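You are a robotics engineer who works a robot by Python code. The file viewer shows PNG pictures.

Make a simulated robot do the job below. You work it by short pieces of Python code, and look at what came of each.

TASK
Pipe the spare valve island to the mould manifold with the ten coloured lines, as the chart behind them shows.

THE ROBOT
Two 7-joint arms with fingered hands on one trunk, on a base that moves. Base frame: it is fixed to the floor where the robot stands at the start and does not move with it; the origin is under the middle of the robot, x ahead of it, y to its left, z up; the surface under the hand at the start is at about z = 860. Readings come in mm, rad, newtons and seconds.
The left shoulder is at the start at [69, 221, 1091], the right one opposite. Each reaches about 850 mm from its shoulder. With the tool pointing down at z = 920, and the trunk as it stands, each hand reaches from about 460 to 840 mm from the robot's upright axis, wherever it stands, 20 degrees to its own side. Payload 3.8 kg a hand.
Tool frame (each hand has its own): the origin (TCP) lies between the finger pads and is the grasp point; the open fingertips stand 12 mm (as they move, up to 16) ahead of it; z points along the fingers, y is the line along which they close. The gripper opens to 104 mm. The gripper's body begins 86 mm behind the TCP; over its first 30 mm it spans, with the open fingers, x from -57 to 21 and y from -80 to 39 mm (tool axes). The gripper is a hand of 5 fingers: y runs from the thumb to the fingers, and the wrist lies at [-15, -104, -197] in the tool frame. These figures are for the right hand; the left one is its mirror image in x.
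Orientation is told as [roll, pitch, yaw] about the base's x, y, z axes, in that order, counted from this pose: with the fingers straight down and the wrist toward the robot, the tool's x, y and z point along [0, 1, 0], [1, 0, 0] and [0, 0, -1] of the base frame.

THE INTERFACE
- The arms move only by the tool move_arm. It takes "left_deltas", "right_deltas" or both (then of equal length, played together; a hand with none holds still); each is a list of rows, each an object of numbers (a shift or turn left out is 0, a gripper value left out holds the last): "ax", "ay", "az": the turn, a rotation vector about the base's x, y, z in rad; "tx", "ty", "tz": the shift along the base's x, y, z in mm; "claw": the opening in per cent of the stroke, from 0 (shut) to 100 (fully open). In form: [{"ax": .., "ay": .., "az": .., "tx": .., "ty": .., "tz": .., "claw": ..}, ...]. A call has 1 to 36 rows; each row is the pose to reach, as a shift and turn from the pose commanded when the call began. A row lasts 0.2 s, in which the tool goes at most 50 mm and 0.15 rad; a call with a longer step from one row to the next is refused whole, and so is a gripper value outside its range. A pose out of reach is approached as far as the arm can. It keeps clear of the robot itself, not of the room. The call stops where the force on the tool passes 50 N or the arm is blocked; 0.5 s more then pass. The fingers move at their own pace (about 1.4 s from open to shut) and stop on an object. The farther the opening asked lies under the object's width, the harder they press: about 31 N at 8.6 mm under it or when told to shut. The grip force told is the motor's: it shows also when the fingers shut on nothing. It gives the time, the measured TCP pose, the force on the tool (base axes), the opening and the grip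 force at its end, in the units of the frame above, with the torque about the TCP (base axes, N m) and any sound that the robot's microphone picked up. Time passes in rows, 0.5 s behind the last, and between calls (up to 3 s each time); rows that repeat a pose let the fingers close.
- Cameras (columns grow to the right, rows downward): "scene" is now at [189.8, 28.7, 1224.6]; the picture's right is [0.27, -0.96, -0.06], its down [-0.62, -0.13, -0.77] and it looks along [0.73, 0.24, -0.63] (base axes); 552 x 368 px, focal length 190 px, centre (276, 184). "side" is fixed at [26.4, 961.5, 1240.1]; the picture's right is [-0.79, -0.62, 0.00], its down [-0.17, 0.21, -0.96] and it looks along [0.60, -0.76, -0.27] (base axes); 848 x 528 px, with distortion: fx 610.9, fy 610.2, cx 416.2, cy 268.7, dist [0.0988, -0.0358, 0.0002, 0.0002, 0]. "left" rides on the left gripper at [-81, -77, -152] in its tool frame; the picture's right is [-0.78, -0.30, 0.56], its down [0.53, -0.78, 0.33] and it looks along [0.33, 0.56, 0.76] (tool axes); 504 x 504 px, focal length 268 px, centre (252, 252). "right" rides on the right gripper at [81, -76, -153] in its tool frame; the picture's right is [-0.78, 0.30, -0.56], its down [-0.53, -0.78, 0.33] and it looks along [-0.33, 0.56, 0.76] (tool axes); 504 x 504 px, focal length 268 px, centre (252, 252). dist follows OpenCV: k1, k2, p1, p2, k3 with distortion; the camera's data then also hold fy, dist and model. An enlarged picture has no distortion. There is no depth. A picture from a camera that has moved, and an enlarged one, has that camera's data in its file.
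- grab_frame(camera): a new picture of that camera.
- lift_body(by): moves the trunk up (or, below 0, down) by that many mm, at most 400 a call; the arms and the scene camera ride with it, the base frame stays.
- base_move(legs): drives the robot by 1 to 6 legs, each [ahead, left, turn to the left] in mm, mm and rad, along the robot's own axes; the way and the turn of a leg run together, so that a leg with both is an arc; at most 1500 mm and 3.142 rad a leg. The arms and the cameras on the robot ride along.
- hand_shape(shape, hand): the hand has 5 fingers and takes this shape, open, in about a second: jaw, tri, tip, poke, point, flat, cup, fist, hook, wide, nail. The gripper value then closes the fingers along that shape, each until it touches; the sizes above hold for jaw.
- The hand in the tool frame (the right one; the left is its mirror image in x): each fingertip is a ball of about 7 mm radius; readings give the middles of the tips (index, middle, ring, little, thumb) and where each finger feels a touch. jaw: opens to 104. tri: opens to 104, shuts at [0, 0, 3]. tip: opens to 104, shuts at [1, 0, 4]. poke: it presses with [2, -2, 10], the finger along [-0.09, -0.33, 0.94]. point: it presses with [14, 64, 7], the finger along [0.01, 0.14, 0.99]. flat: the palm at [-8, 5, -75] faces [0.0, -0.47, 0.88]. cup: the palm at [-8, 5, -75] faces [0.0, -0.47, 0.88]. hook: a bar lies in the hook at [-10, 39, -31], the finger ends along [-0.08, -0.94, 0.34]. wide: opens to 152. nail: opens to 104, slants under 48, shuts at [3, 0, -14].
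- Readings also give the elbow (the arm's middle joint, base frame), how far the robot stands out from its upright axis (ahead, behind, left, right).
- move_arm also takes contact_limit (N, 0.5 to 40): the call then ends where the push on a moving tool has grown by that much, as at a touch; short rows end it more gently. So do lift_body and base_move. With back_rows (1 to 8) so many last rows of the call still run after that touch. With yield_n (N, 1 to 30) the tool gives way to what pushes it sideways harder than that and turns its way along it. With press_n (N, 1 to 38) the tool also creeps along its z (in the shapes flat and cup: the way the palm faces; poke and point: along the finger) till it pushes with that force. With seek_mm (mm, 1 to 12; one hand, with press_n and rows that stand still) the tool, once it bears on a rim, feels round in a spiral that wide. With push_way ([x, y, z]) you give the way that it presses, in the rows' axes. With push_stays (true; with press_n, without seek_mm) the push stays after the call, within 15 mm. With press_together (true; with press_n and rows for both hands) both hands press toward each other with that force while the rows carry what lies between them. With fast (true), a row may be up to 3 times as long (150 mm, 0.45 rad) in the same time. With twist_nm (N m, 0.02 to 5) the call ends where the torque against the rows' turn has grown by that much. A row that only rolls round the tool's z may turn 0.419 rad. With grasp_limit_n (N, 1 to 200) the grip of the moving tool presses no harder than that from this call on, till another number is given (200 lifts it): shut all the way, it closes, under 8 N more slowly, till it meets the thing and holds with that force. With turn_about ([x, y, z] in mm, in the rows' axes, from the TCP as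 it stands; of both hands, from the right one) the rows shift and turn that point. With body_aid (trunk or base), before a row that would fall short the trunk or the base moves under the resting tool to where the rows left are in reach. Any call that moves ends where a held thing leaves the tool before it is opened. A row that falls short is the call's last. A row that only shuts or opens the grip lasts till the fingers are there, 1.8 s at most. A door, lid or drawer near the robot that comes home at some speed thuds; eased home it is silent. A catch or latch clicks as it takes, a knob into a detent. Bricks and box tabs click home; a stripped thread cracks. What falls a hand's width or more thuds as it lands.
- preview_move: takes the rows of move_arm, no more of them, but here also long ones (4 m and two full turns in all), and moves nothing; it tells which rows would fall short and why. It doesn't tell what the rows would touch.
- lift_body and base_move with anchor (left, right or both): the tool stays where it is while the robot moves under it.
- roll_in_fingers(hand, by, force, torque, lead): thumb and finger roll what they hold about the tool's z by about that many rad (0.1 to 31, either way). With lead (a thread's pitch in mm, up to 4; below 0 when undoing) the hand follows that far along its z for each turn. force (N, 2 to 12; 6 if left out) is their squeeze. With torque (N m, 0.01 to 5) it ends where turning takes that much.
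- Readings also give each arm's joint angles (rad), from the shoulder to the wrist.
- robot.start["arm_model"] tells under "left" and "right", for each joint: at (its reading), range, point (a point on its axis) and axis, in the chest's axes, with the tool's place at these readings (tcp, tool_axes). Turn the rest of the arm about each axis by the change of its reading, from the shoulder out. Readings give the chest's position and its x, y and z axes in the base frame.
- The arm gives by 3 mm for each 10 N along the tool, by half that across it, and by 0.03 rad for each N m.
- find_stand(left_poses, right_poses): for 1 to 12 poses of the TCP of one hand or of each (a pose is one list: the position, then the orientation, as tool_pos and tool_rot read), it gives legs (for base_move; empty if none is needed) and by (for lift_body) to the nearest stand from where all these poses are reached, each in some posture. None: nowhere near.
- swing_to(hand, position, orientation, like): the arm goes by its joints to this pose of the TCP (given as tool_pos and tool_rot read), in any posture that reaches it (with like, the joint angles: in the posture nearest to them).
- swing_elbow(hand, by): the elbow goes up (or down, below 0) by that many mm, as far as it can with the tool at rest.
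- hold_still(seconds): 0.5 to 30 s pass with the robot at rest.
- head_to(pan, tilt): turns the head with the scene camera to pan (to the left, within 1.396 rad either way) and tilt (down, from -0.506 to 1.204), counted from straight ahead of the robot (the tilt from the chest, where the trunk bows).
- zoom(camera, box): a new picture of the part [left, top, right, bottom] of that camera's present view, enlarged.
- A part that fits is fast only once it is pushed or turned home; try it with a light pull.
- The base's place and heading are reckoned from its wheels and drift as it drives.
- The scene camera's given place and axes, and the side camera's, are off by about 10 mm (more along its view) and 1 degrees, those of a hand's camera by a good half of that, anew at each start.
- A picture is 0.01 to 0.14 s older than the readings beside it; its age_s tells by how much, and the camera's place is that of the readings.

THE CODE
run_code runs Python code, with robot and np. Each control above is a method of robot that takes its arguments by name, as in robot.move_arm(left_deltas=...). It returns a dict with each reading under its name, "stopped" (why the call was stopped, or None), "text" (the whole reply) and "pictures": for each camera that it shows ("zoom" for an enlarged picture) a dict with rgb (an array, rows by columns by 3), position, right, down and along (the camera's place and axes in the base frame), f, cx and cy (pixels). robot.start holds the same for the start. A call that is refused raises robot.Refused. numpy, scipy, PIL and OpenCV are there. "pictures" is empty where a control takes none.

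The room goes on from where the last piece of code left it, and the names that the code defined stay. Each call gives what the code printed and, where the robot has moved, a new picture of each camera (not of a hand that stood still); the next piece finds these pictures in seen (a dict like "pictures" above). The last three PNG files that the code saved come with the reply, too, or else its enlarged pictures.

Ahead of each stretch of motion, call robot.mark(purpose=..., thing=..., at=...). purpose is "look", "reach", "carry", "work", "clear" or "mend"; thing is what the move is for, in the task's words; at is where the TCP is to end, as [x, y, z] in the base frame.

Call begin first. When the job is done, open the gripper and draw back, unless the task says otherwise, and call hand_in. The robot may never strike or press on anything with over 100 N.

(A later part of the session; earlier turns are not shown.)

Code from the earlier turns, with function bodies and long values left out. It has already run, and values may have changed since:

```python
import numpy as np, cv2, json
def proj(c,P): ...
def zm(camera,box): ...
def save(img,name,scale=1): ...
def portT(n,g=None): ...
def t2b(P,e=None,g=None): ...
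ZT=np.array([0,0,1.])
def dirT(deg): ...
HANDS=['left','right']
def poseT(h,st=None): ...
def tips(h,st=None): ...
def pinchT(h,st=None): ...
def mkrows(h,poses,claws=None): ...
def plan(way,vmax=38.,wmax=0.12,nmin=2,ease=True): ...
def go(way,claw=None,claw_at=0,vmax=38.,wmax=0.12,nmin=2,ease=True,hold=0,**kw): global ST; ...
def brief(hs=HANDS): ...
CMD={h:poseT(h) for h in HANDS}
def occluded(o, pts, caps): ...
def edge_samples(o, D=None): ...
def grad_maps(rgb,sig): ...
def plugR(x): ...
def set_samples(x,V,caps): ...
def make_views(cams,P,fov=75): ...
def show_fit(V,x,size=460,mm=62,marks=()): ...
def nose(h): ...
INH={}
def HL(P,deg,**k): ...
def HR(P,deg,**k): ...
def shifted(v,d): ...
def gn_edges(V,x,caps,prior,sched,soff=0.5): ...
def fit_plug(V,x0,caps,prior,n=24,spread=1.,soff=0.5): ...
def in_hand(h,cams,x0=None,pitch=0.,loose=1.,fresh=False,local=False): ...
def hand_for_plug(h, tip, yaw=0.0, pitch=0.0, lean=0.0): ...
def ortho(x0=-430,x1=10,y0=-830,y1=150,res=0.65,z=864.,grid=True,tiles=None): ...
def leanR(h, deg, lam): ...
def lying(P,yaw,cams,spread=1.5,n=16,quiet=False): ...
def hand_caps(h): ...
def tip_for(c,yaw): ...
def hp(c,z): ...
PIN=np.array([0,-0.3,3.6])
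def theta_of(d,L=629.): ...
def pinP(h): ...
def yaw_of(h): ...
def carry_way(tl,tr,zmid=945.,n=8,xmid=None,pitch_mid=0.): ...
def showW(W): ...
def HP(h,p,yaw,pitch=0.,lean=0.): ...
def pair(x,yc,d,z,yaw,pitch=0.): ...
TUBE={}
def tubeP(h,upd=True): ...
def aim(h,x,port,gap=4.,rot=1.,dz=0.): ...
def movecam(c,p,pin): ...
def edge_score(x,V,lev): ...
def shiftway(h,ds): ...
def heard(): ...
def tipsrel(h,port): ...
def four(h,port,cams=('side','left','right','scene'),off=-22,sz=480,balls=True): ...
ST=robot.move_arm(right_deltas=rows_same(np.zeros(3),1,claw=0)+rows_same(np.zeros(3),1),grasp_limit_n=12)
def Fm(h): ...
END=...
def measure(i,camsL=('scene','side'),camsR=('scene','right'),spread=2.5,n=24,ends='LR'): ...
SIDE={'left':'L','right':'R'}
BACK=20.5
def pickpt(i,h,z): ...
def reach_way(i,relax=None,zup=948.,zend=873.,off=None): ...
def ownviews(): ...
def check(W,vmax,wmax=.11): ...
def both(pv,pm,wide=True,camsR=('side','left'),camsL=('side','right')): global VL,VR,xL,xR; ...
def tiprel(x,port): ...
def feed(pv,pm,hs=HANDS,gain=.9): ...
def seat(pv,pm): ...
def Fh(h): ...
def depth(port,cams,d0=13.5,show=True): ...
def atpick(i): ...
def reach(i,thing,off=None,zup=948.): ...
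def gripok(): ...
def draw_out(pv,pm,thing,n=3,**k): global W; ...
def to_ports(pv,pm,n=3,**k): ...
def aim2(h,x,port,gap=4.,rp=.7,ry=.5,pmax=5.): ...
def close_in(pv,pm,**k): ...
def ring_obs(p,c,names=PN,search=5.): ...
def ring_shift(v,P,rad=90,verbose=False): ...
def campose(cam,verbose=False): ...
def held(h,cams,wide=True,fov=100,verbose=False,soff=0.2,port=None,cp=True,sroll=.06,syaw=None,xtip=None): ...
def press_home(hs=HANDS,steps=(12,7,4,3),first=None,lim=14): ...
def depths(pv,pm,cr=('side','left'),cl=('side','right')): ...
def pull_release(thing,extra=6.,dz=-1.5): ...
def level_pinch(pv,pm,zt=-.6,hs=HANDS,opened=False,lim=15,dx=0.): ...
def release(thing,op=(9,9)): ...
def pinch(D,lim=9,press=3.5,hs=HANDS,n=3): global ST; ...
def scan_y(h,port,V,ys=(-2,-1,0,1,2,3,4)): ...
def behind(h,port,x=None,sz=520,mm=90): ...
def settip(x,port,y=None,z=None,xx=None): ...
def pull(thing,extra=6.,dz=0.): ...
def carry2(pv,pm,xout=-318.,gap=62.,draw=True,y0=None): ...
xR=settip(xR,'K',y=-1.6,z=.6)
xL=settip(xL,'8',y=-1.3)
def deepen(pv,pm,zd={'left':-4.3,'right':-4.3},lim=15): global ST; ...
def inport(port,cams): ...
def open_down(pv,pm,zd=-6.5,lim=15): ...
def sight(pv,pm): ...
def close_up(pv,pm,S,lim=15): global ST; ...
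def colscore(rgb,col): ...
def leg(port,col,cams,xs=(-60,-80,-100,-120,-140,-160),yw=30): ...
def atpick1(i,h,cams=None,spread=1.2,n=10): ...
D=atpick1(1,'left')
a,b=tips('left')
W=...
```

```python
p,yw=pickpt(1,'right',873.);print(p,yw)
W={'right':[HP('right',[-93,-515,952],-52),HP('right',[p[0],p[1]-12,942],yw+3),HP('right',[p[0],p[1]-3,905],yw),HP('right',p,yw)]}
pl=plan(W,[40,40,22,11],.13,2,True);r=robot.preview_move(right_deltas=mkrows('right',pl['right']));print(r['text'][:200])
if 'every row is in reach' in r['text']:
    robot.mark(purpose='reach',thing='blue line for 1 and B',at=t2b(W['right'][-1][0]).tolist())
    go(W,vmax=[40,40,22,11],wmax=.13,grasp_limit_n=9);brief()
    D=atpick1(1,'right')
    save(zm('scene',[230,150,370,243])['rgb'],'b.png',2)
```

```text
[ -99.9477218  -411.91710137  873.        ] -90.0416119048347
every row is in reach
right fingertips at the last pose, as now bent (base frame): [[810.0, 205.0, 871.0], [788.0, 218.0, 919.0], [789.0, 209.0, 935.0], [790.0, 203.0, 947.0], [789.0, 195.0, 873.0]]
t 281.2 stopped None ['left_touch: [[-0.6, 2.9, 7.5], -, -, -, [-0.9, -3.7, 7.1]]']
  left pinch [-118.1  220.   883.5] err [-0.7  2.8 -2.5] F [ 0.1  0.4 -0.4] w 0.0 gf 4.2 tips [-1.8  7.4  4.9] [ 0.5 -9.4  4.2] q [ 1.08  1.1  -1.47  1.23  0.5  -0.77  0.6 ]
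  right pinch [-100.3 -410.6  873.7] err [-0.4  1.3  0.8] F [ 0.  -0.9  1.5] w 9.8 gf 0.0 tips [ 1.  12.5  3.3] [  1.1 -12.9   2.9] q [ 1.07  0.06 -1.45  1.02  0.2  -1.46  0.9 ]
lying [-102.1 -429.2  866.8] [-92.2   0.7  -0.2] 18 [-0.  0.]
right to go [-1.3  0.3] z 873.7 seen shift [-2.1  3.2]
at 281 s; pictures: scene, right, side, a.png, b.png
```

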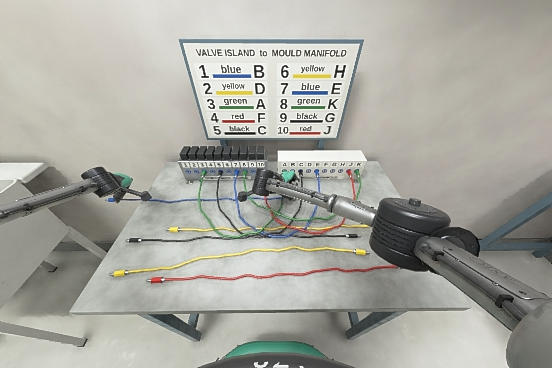

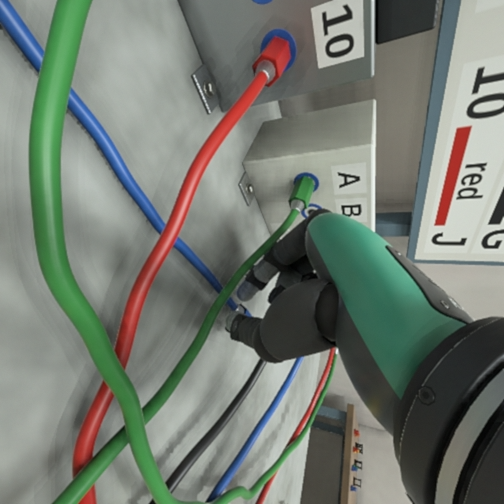

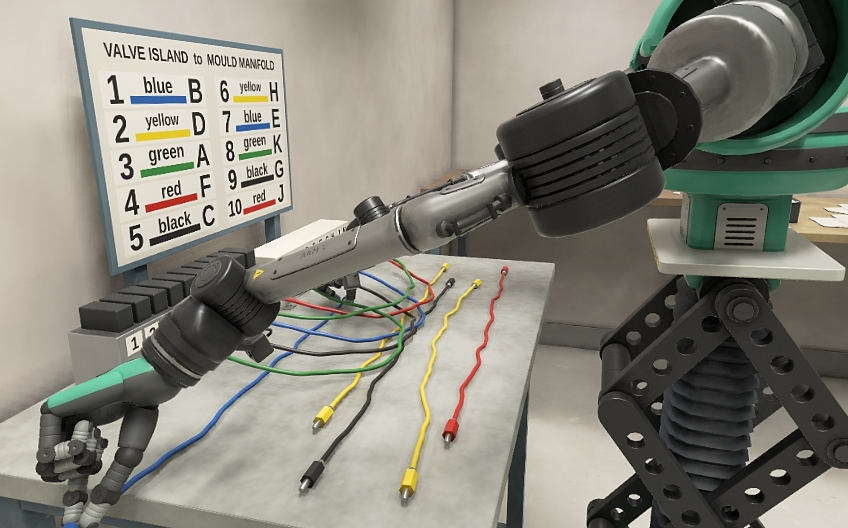

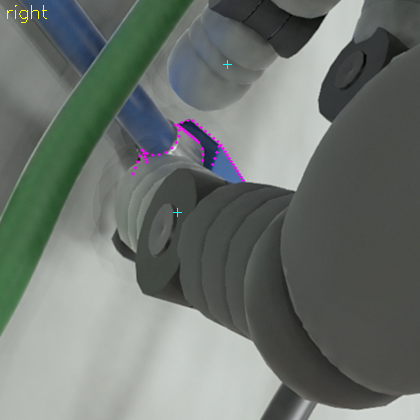

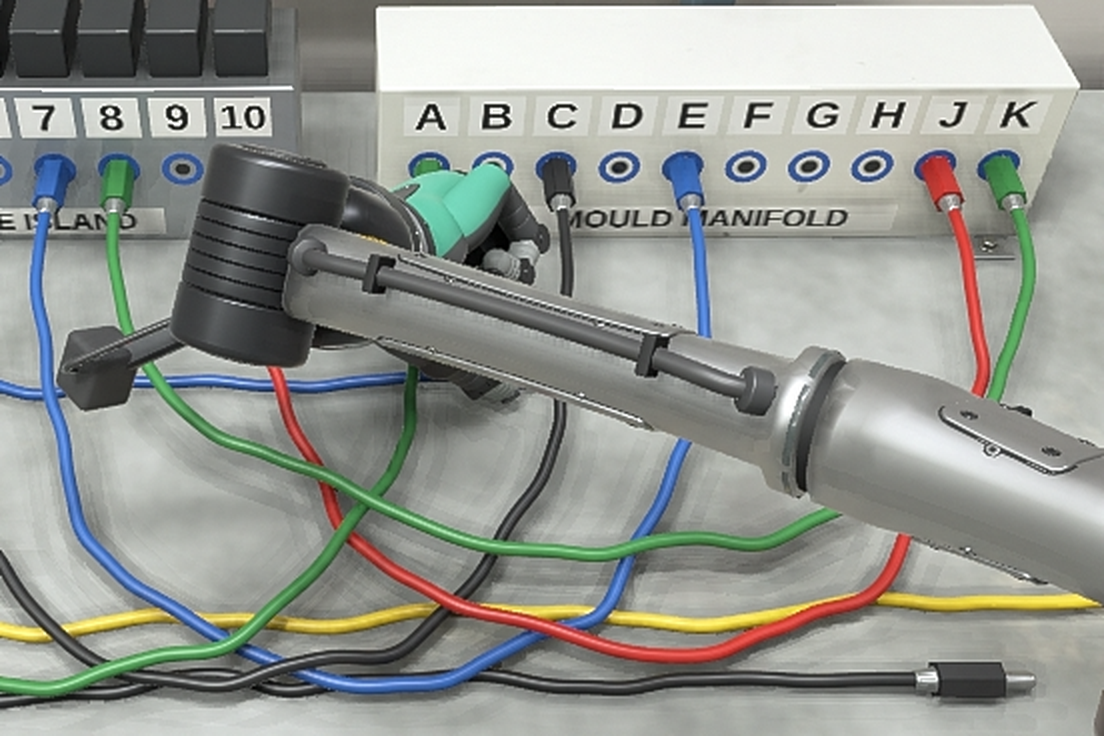

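```python
pinch(D,press=4.,hs=['right'])
print(gripok())
a,b=pinP('left'),pinP('right');print(a,b,np.linalg.norm(a-b))
tl=portT('1')+[-62,0,2.5];tr=portT('B')+[-62,0,2.5]
W={'left':[HP('left',[-140,214,892],92),HP('left',[-172,196,905],84),HP('left',[-158,160,918],66),HP('left',[-125,95,925],42),HP('left',[-95,32,924],16),HP('left',[-80,4,920],3),HP('left',tl,0,-1.5)],
   'right':[HP('right',[-106,-409,876],-86),HP('right',[-120,-408,877],-70),HP('right',[-120,-408,879],-48),HP('right',[-108,-409,886],-22),HP('right',[-92,-411,903],-6),HP('right',[-78,-411.5,913],-1),HP('right',tr,0,-1.5)]}
for l,r in zip(W['left'],W['right']): print(round(np.linalg.norm((l[0]+l[1]@PIN)-(r[0]+r[1]@PIN))),end=' ')
VB=[14,22,24,26,26,20,12]
check(W,VB)
```

```text
t 283.6 stopped None ['left_mean force: [0.05, -0.2, -0.19]', 'left_touch: [[-1.3, 1.8, 6.5], -, -, -, [-1.4, -3.8, 7.2]]', 'right_mean force: [0.34, -0.16, 2.82]', 'right_touch: [[-0.5, 1.9, 6.5], -, -, -, [0.8, -7.4, 8.6]]']
  right pinch [-100.6 -411.   869.4] err [0. 0. 0.] F [1.7 0.9 3.2] w 0.1 gf 5.4 tips [0.7 6.6 5. ] [ 0.2 -9.9  4.5] q [ 1.06  0.06 -1.45  1.01  0.19 -1.46  0.9 ]
True
[-117.37370762  217.22235722  886.        ] [-100.62492475 -411.01101602  869.4449008 ] 628.6746092310359
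624 607 571 506 444 416 411 21 rows
every row is in reach
at 284 s; pictures: scene, right, side
```

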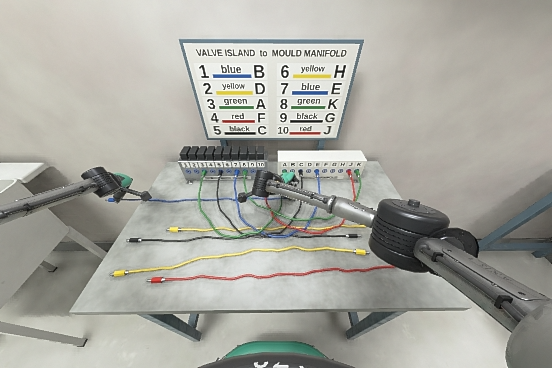

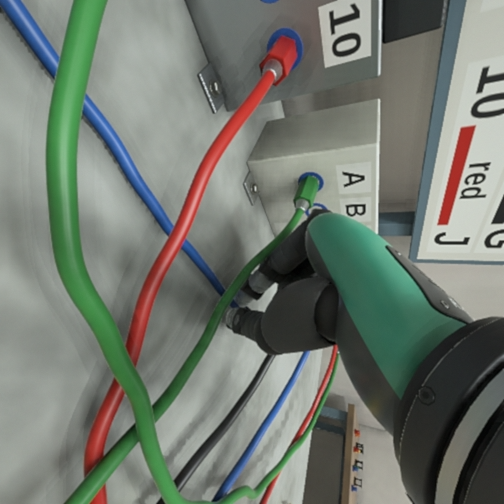

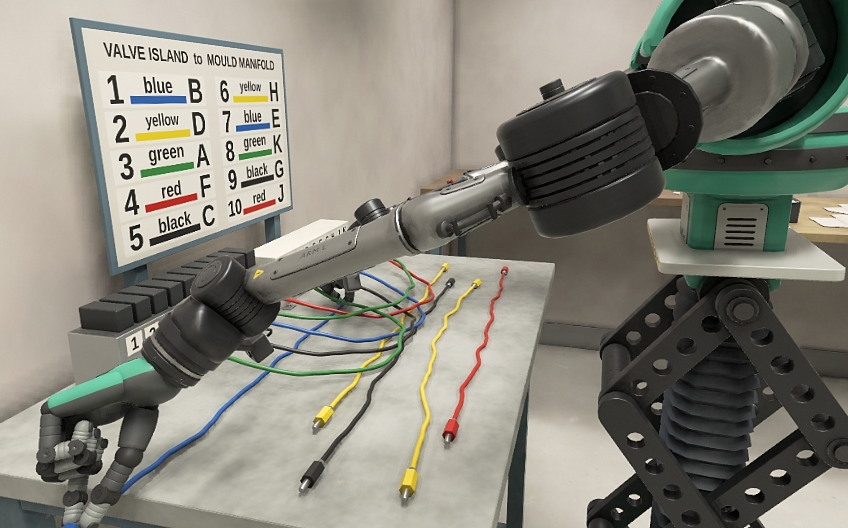

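```python
robot.mark(purpose='carry',thing='blue line to ports 1 and B',at=t2b(W['left'][-1][0]).tolist())
go({h:W[h][:4] for h in W},vmax=VB[:4],wmax=.11);brief();print(gripok())
save(zm('scene',[130,140,410,327])['rgb'],'a.png',2)
save(zm('scene',[250,160,330,213])['rgb'],'b.png',2)
```

```text
t 286.7 stopped None ['left_touch: [[-0.9, 1.9, 6.4], -, -, -, [-1.1, -4.8, 6.8]]', 'right_touch: [[-0.6, 4.2, 8.5], -, -, -, [0.3, -2.4, 8.4]]']
  left pinch [-125.2   97.   923. ] err [-0.2  2.  -2. ] F [0.2 0.4 0. ] w 0.0 gf 4.5 tips [-0.4  6.8  5.5] [ 0.5 -9.4  4.2] q [ 1.23  1.34 -1.64  1.58  1.22 -0.3  -0.56]
  right pinch [-109.1 -409.4  885.6] err [-1.1 -0.4 -0.4] F [-0.6 -0.2  0. ] w 0.1 gf 4.4 tips [2.3 8.6 4.7] [ 1.8 -7.8  4.2] q [ 1.22  0.62 -1.68  1.57  0.54 -0.56  0.08]
True
at 287 s; pictures: scene, right, left, side, a.png, b.png
```

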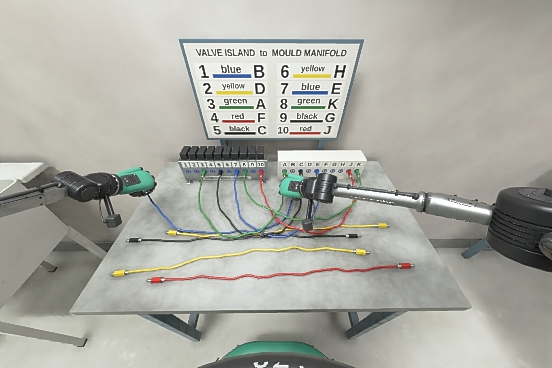

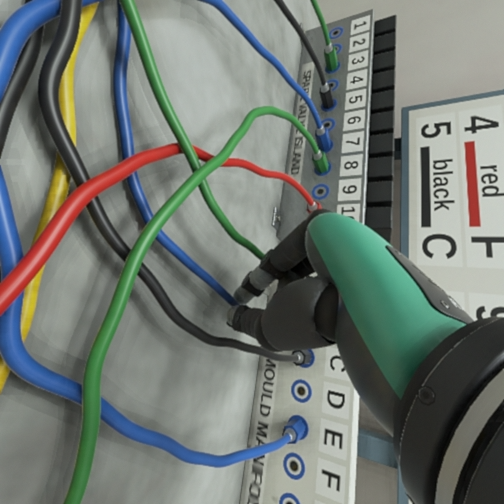

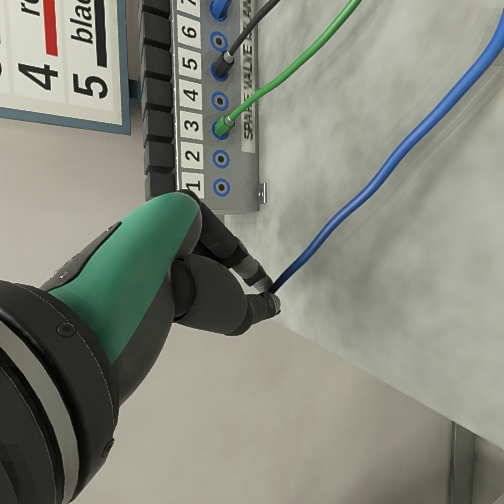

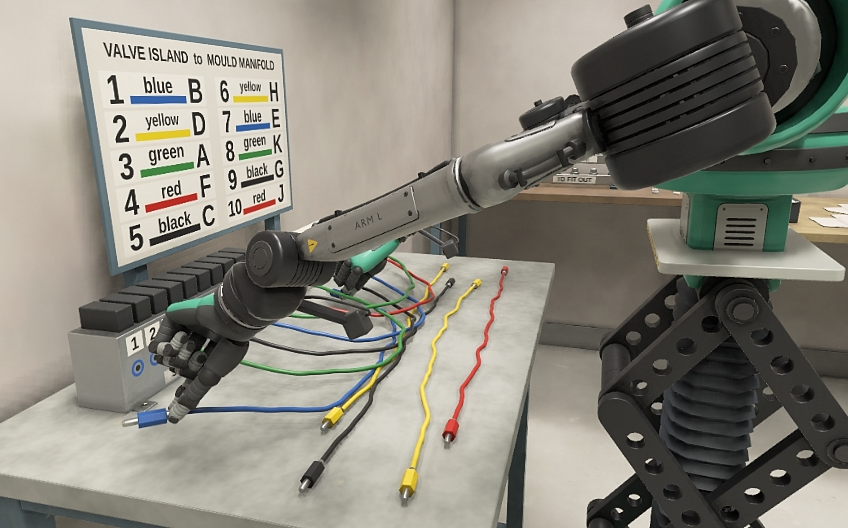

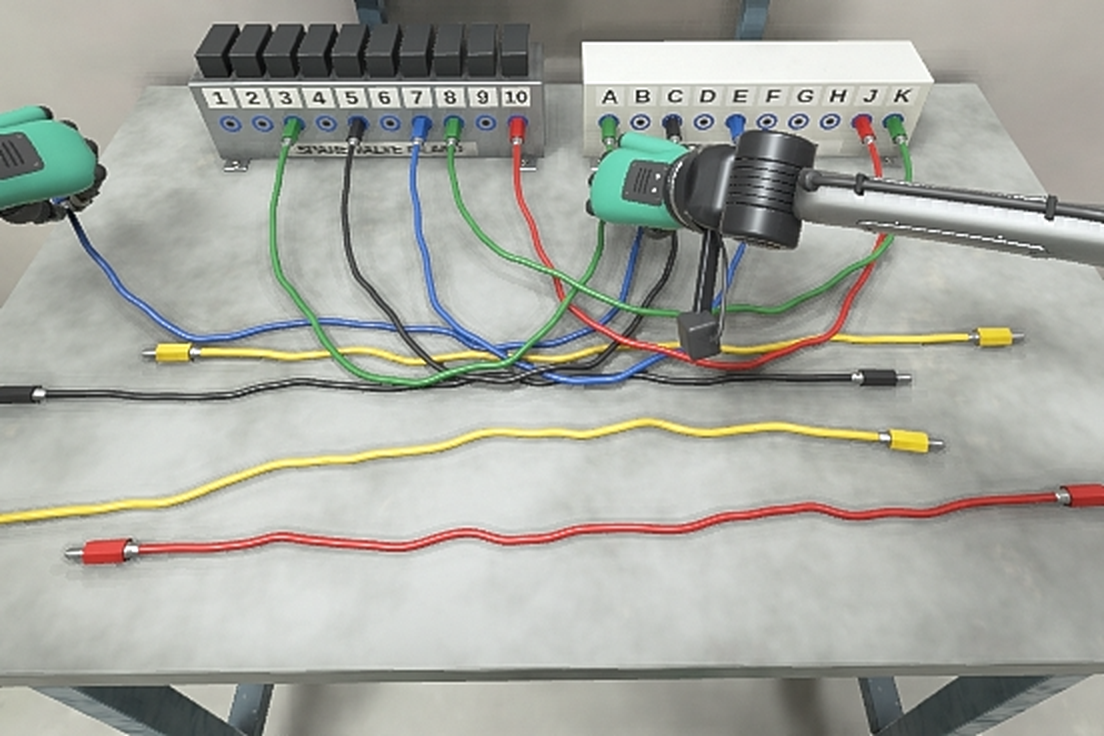

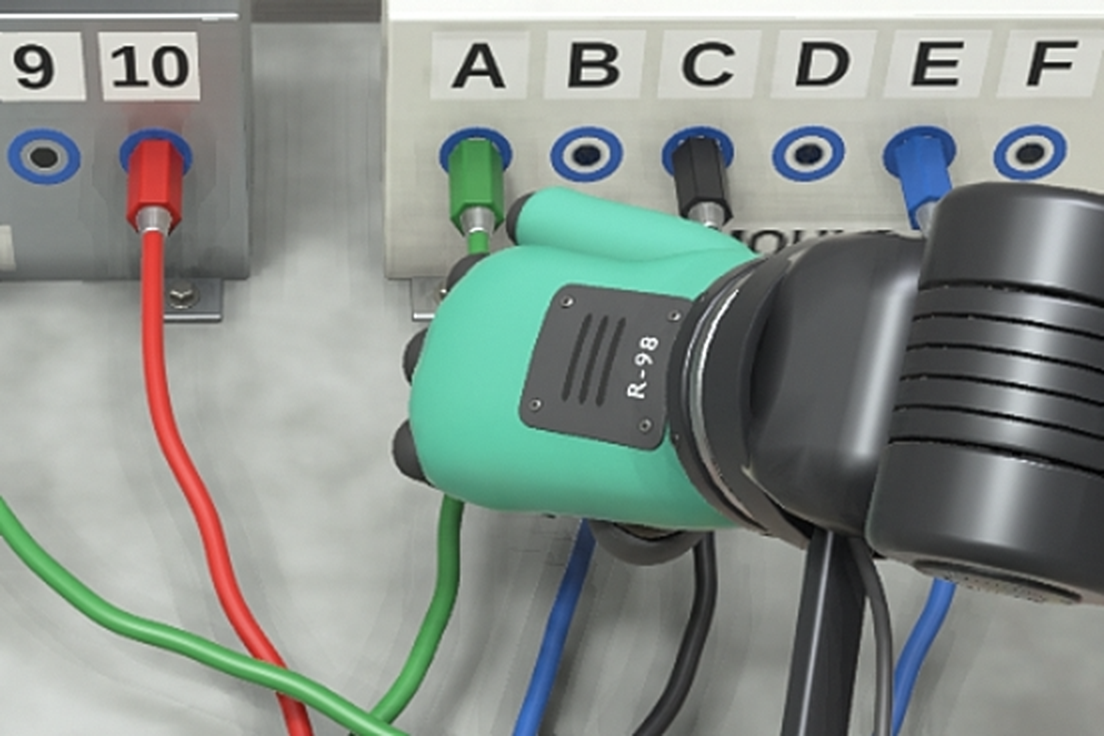

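```python
go({h:W[h][4:] for h in W},vmax=VB[4:],wmax=.11);brief();print(gripok())
both('1','B')
```

```text
t 289.2 stopped None ['left_touch: [[-1.4, 2.1, 7.1], -, -, -, [-0.6, -3.6, 6.8]]', 'right_touch: [[0.8, 4.3, 8.4], -, -, -, [0.2, -3.5, 8.3]]']
  left pinch [-64.    0.8 910.5] err [-2.   0.8 -2.2] F [ 0.6  0.2 -0.1] w 0.0 gf 3.8 tips [-2.4  6.6  5.6] [-1.3 -9.6  3.7] q [ 1.15  0.94 -1.4   1.    2.31 -0.83 -2.15]
  right pinch [ -65.1 -410.5  910.2] err [-3.1  1.  -2.5] F [-0.3  0.1 -0.1] w 0.1 gf 5.0 tips [2.3 8.6 4.7] [ 1.8 -7.8  4.2] q [ 1.45  0.54 -1.89  1.26  2.   -0.36 -1.4 ]
True
left tip [-14.1   2.9  -3.6] ypr [ 1.4  0.3 -1.1] tube [-62.8   1.7  -4.7] ->c [21.7 -0.1  0.8] hand y/p [ 0.3 -1.2] [73, 73, 72, 70, 68] off [-0.  -0.1 -0.  -0. ] [('side', (3, [0.1, -0.1])), ('right', (3, [0.0, -0.0]))]
right tip [-13.7   0.9  -3.3] ypr [-0.3  1.2 -1.6] tube [-61.8   1.2  -4.1] ->c [21.2 -0.  -0.2] hand y/p [-0.3 -1.7] [77, 77, 76, 44, 16] off [ 0.   0.  -0.1  0. ] [('side', (6, [0.1, -0.1])), ('left', (6, [0.0, -0.0]))]
at 289 s; pictures: scene, right, left, side, a.png
```

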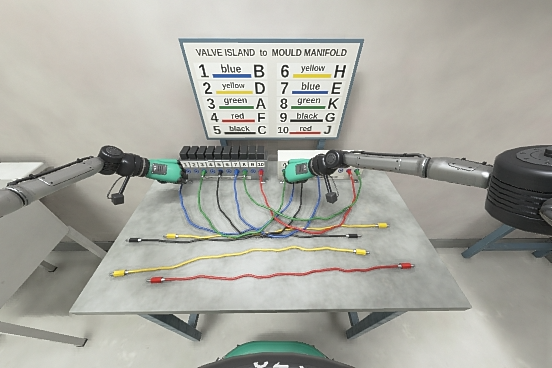

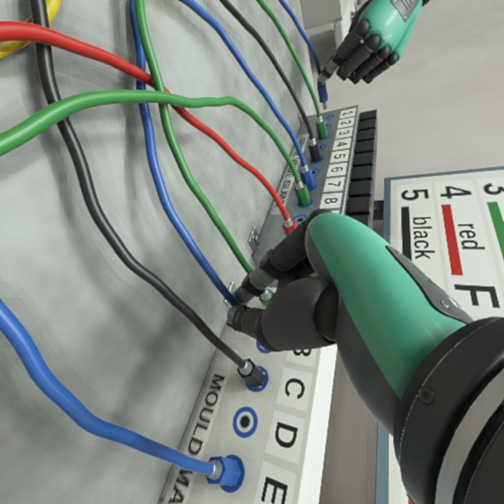

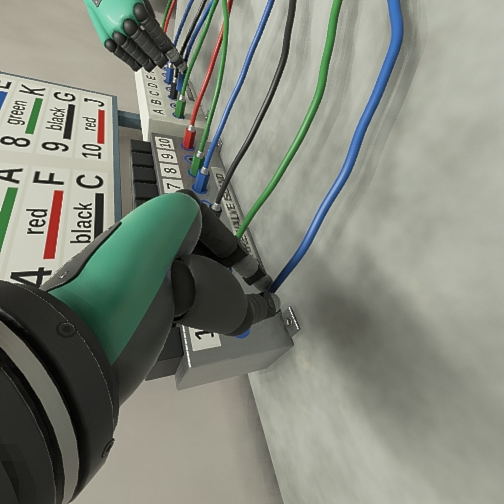

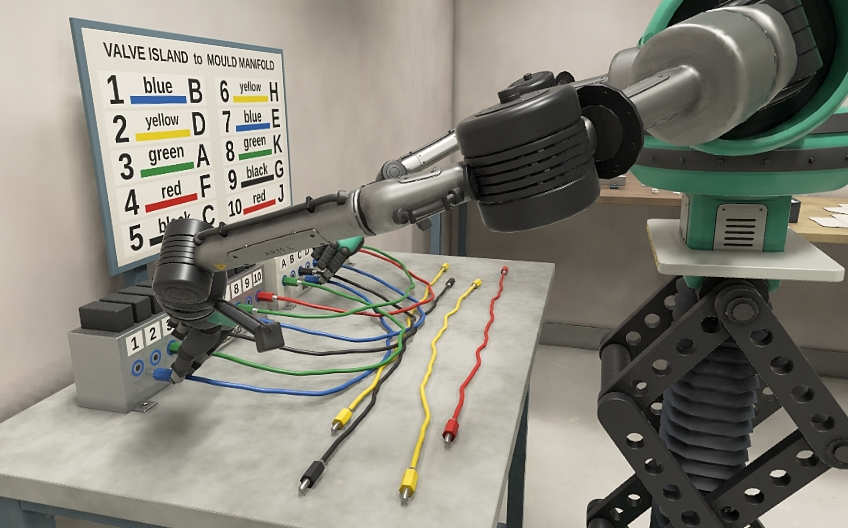

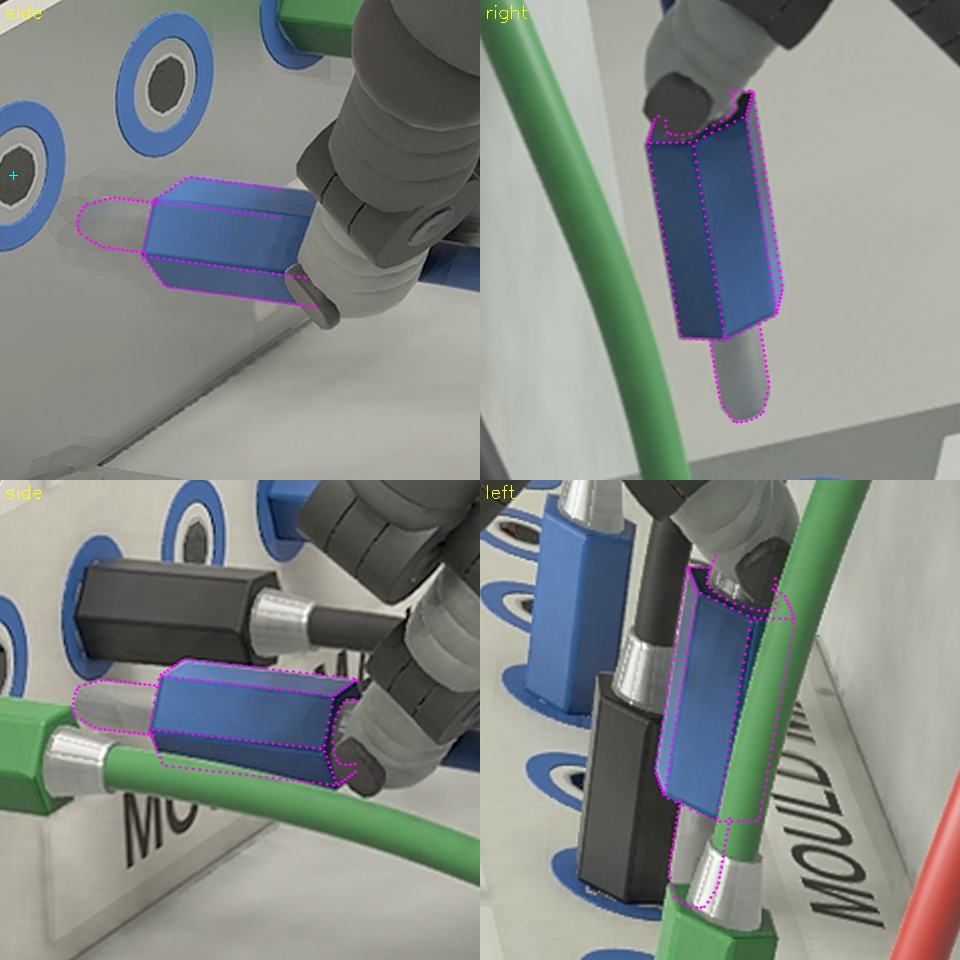

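```python
close_in('1','B')
save(np.hstack([behind('left','1'),behind('right','B')]),'b.png')
```

```text
t 290.3 stopped None ['left_touch: [[-0.9, 2.4, 6.6], -, -, -, [-1.1, -3.3, 6.3]]', 'right_touch: [[1.2, 3.9, 7.8], -, -, -, [-0.1, -2.8, 8.0]]']
  left pinch [-52.   -1.6 913.3] err [-0.2  1.2 -3.2] F [-0.1  0.7 -0.5] w 0.0 gf 4.5 tips [-2.4  6.6  5.6] [-1.3 -9.6  3.7] q [ 1.17  0.89 -1.39  0.94  2.3  -0.87 -2.15]
  right pinch [ -53.5 -412.5  916. ] err [-1.3 -0.1 -0.6] F [ 0.1  0.2 -0.1] w 0.1 gf 4.6 tips [2.3 8.6 4.7] [ 1.8 -7.8  4.2] q [ 1.43  0.52 -1.84  1.2   2.03 -0.41 -1.44]
left tip [-3.4  0.7  0.2] ypr [ 2.1  0.1 -0.7] tube [-50.4  -1.7  -1.3] ->c [20.1  0.6  1.4] hand y/p [ 0.4 -1.7] [73, 72, 72, 71, 53] off [-0.   0.   0.1 -0. ] [('side', (3, [0.0, -0.1])), ('right', (3, [-0.0, -0.0]))]
right tip [-2.7 -1.5  0.1] ypr [-0.  1. -1.] tube [-50.8  -1.6   1.8] ->c [21.   0.2 -2.5] hand y/p [-0.1 -2.1] [79, 78, 77, 77, 38] off [-0.1  0.1 -0.1 -0.1] [('side', (5, [0.0, -0.1])), ('left', (6, [0.0, 0.0]))]
at 290 s; pictures: scene, right, left, side, a.png, b.png
```

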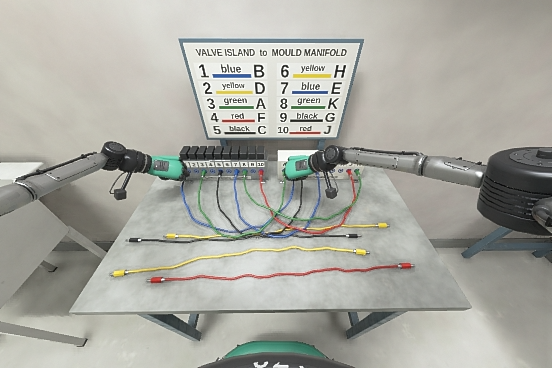

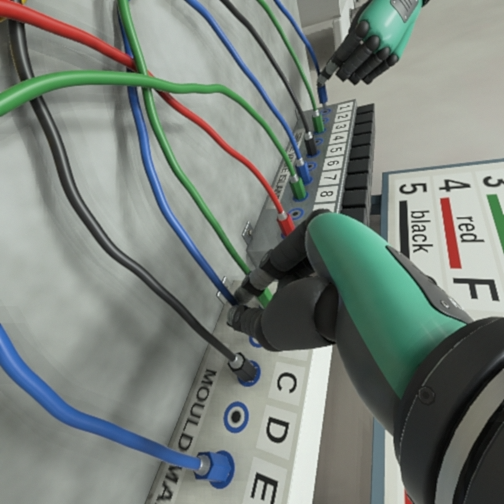

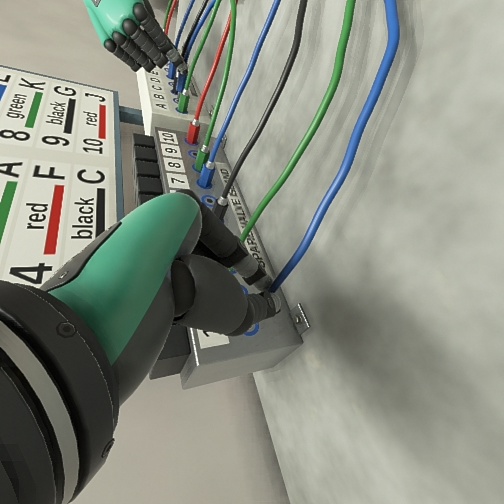

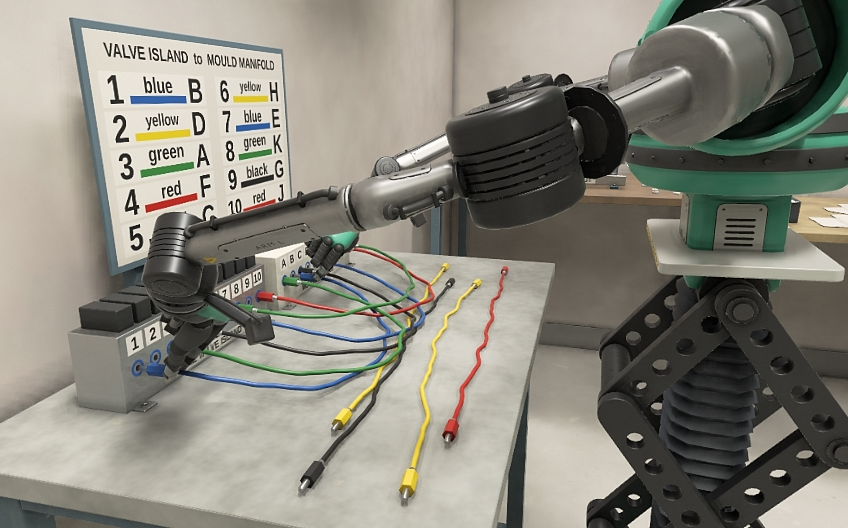

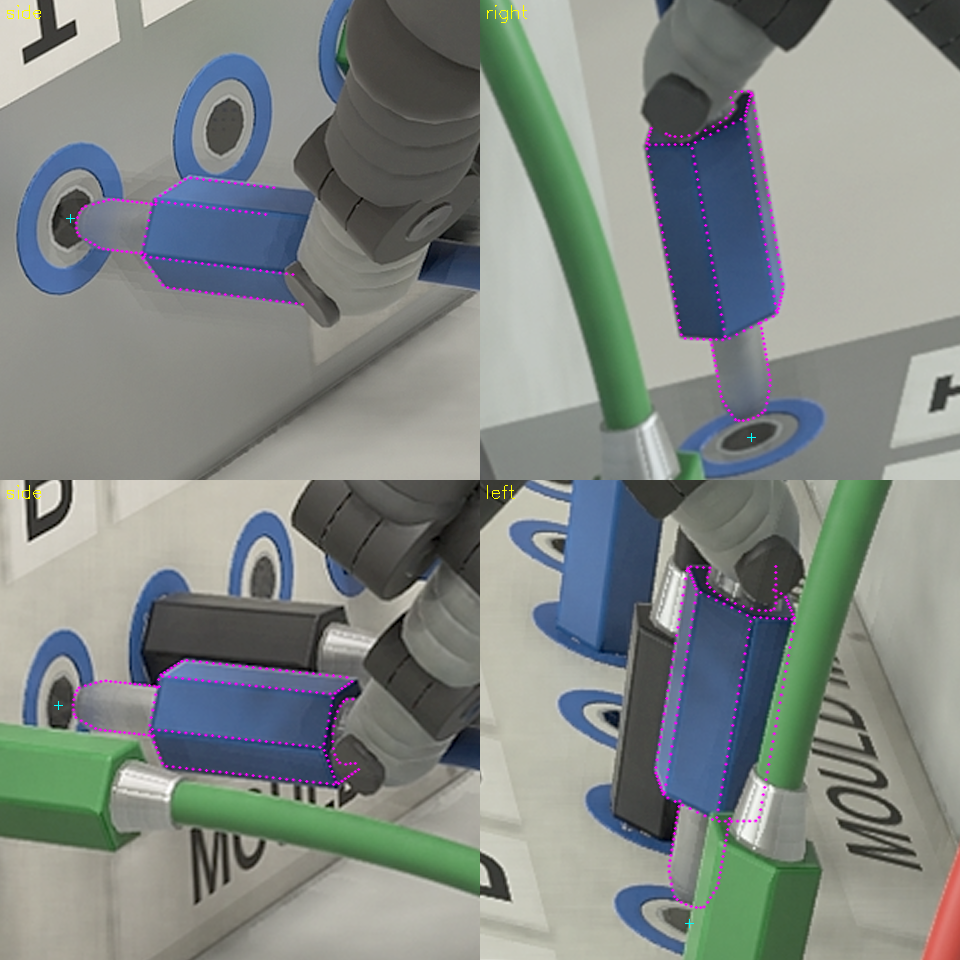

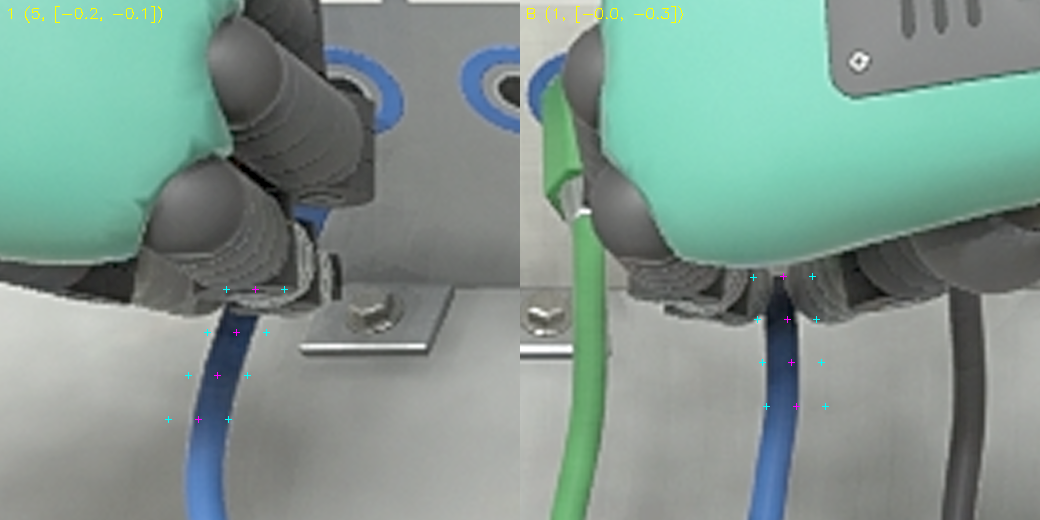

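```python
xR=settip(xR,'B',y=-1.0);xL=settip(xL,'1',y=0.2)
robot.mark(purpose='work',thing='blue line into ports 1 and B',at=t2b(CMD['left'][0]+[17,0,0]).tolist())
feed('1','B');seat('1','B')
```

```text
t 292.1 stopped stopped in row 6 (left hand): the force on the tool changed by as much as was asked; the commanded pose now lies on the row's line, as far along as the tool got ['left_touch: [[-0.8, 2.0, 6.4], -, -, -, [-1.2, -5.6, 6.9]]', 'right_touch: [[0.6, 4.1, 9.2], -, -, -, [0.6, -2.7, 7.4]]', "stopped in row 6 (left hand): the force on the tool changed by as much as was asked; the commanded pose now lies on the row's line, as far along as the tool got"]
  left pinch [-43.1   0.2 913.7] err [0. 0. 0.] F [-0.6 -0.1  0. ] w 0.0 gf 4.9 tips [-0.7  6.2  5.2] [  0.5 -10.7   4.7] q [ 1.17  0.84 -1.38  0.85  2.3  -0.9  -2.17]
  right pinch [ -45.1 -411.4  915.9] err [0. 0. 0.] F [-0.  -0.3 -0.2] w 0.1 gf 4.7 tips [2.3 8.6 4.7] [ 1.8 -7.8  4.2] q [ 1.41  0.5  -1.81  1.15  2.04 -0.44 -1.48]
left depth by travel 5.5 [8.9 1.9 0.4]
right depth by travel 5.7 [ 8.5  1.1 -0.1]
left pads [[-42.8, -5.8, 1.1], [-42.2, 11.1, 2.3]]
right pads [[-47.9, 8.3, 4.0], [-47.9, -8.1, 4.8]]
at 292 s; pictures: scene, right, left, side, a.png
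```

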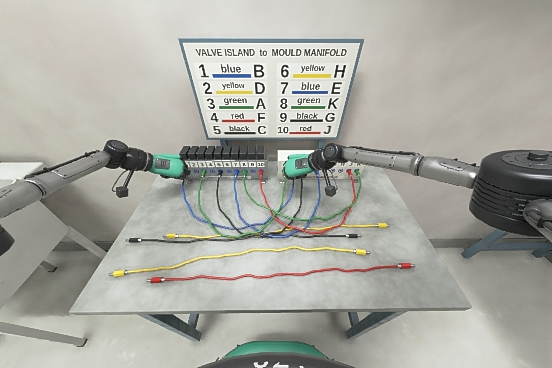

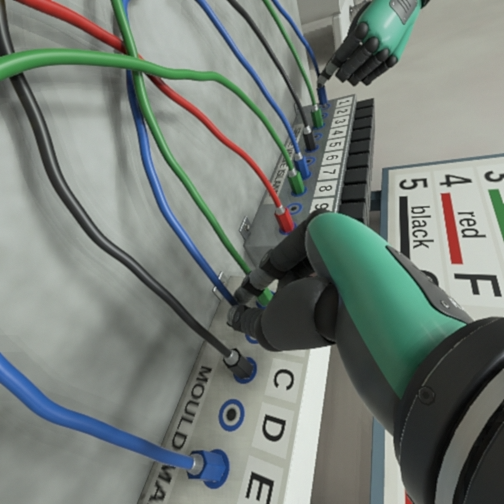

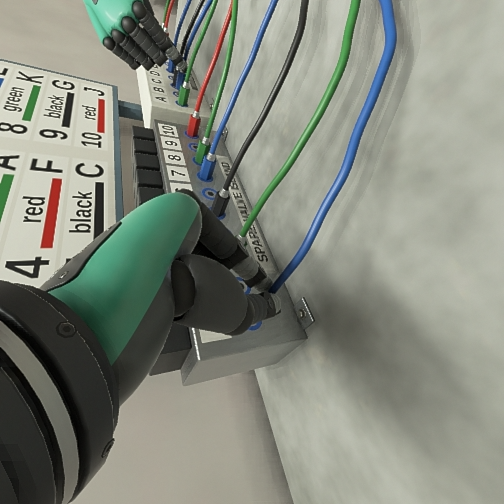

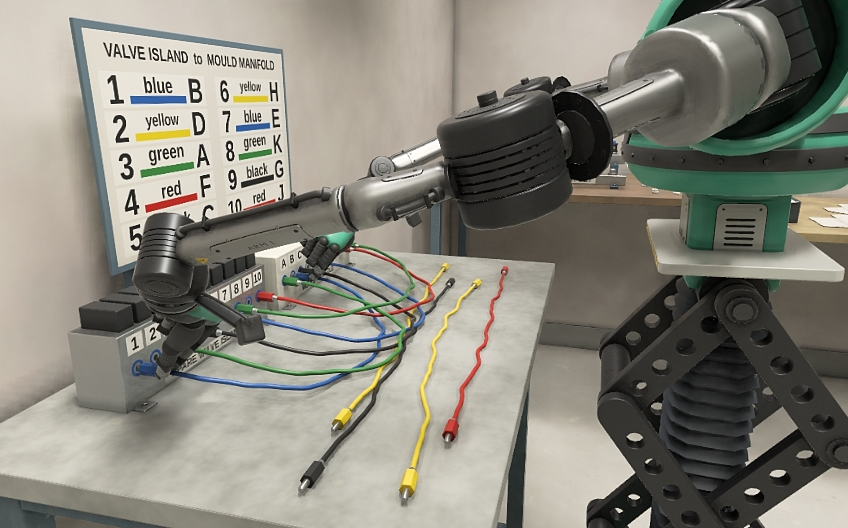

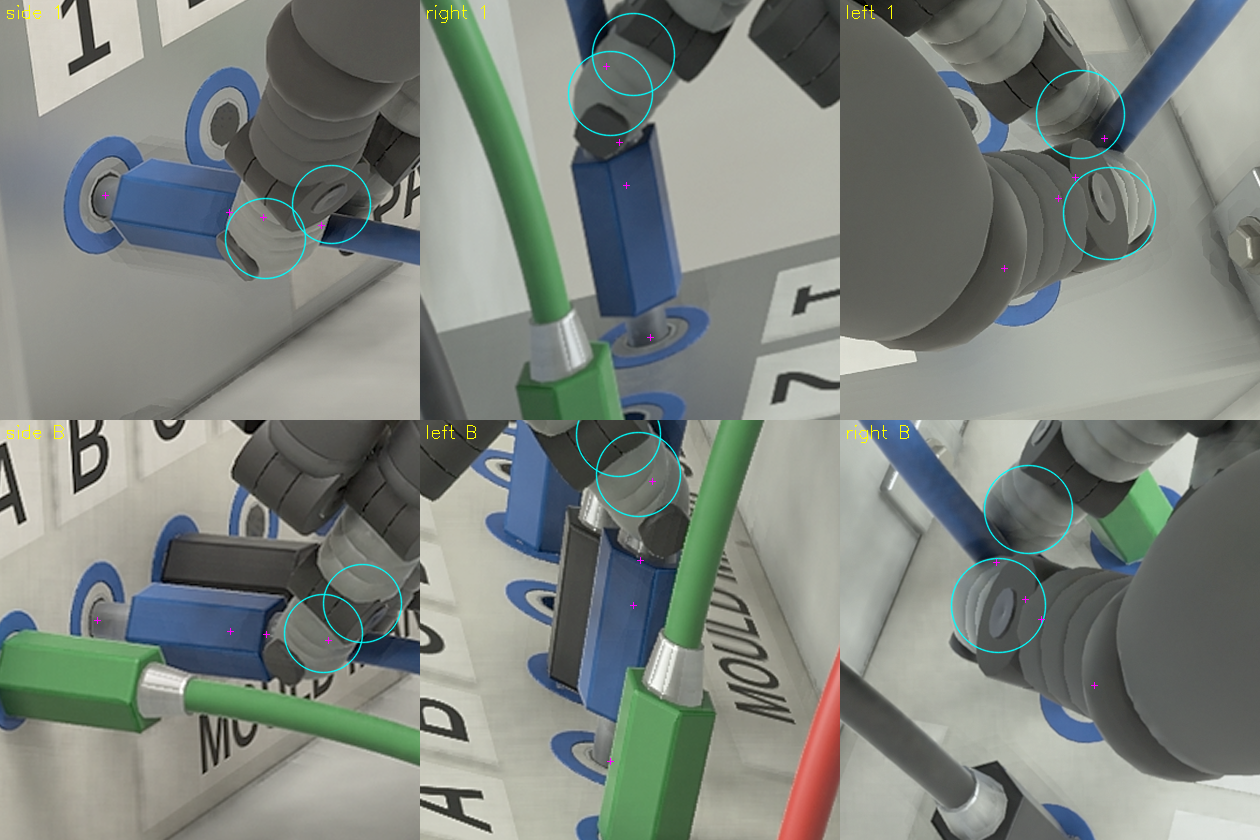

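```python
p0=poseT('right')[0]
go(shiftway('right',[(6,-.3,0)]),vmax=2.,ease=False,contact_limit=3.)
print(np.round(poseT('right')[0]-p0,1),ST['stopped'],np.round(Fh('right'),1))
S=open_down('1','B')
```

```text
[ 0.9 -0.3 -0.3] stopped in row 3 (right hand): the force on the tool changed by as much as was asked; the commanded pose now lies on the row's line, as far along as the tool got [0.4 1.  0.7]
left pads mid [-41.3  -0.3   2. ] shift [-1.   0.2 -8.5]
right pads mid [-47.5  -1.1   3.4] shift [ 2.   0.6 -9.9]
1 tip [6.8 0.3 0.1] ypr [2.8 3.9 0. ] 60
left tube at pads [-43.   -2.2  -3.6] pads [-43.   -1.3  -6.2]
B tip [ 5.7 -0.1  0.2] ypr [-0.9  3.9 -3.1] 45
right tube at pads [-44.    0.7  -3.4] pads [-44.    0.5  -5.2]
at 295 s; pictures: scene, right, left, side, a.png
```

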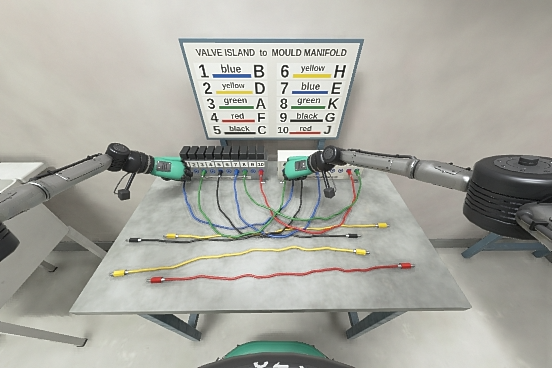

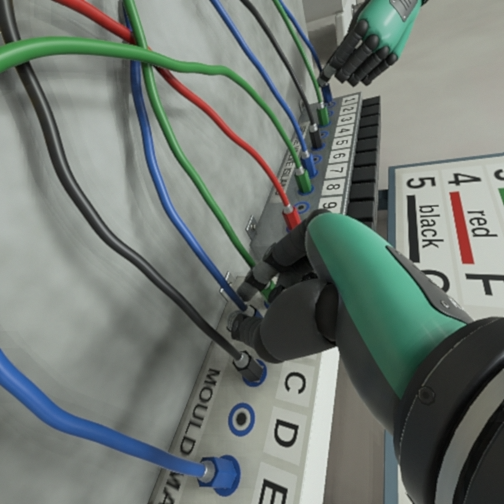

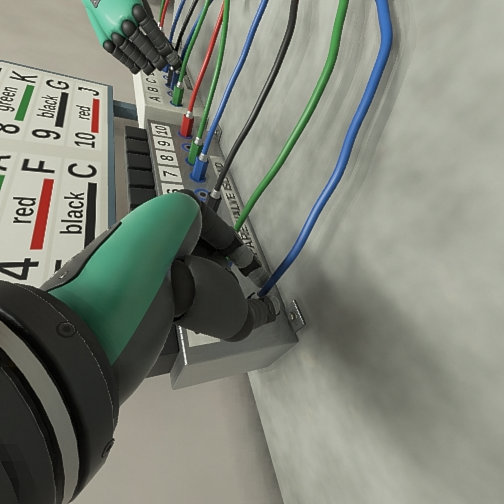

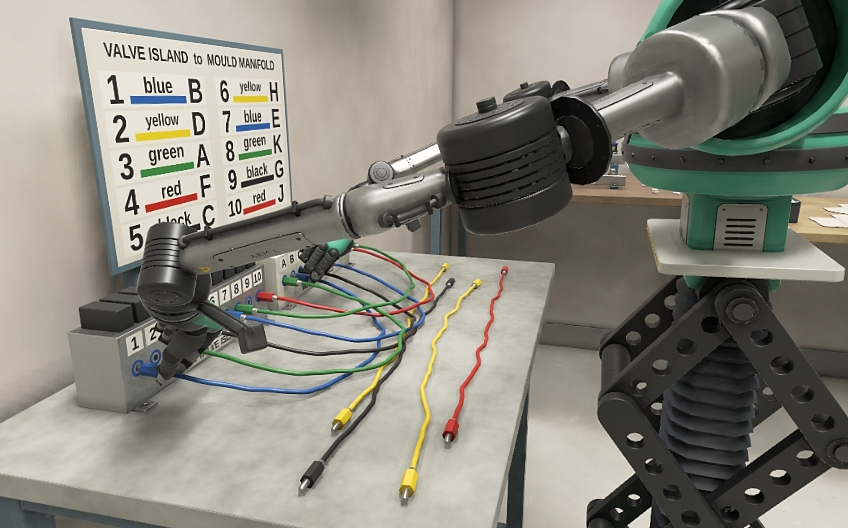

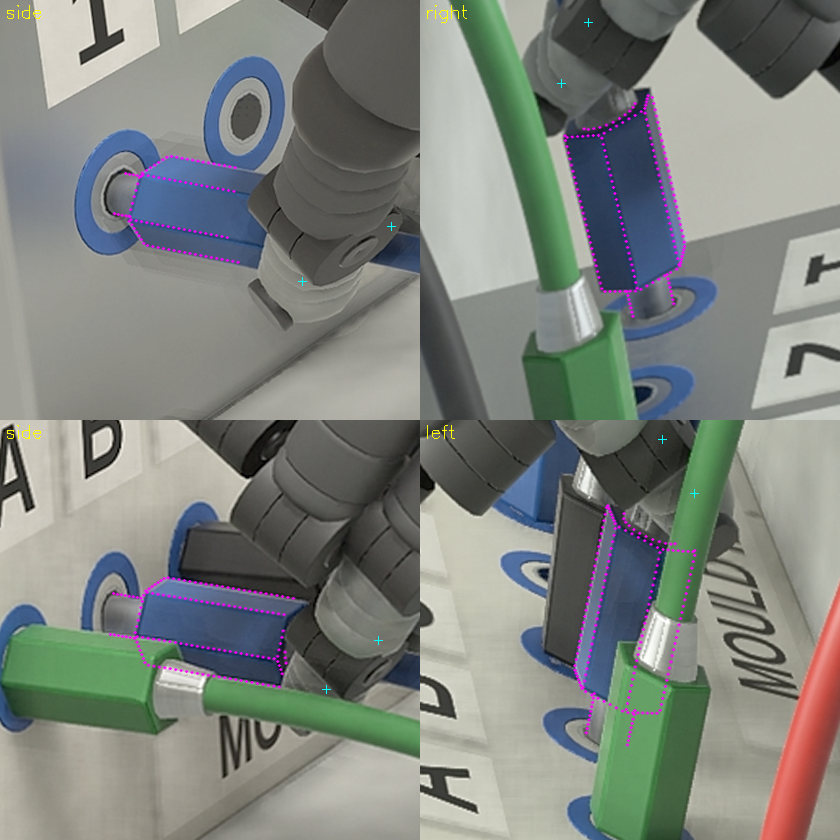

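```python
S['left']=(S['left'][0]+[0,0,-.6],S['left'][1]);S['right']=(S['right'][0]+[0,0,-.8],S['right'][1])
close_up('1','B',S)
```

```text
left [-3.1 -0.2  0.4] 8.3 [[-45.1, -8.0, -2.7], [-44.7, 8.9, -1.1]] [[1.9, 1.3, 6.9], None, None, None, [2.2, -5.0, 7.5]]
right [-1.7 -0.4 -0.1] 13.5 [[-47.7, 3.9, -3.4], [-45.2, -9.6, 0.1]] [[-1.0, 2.1, 6.3], None, None, None, [-0.4, -4.0, 5.0]]
at 298 s; pictures: scene, right, left, side, b.png
```

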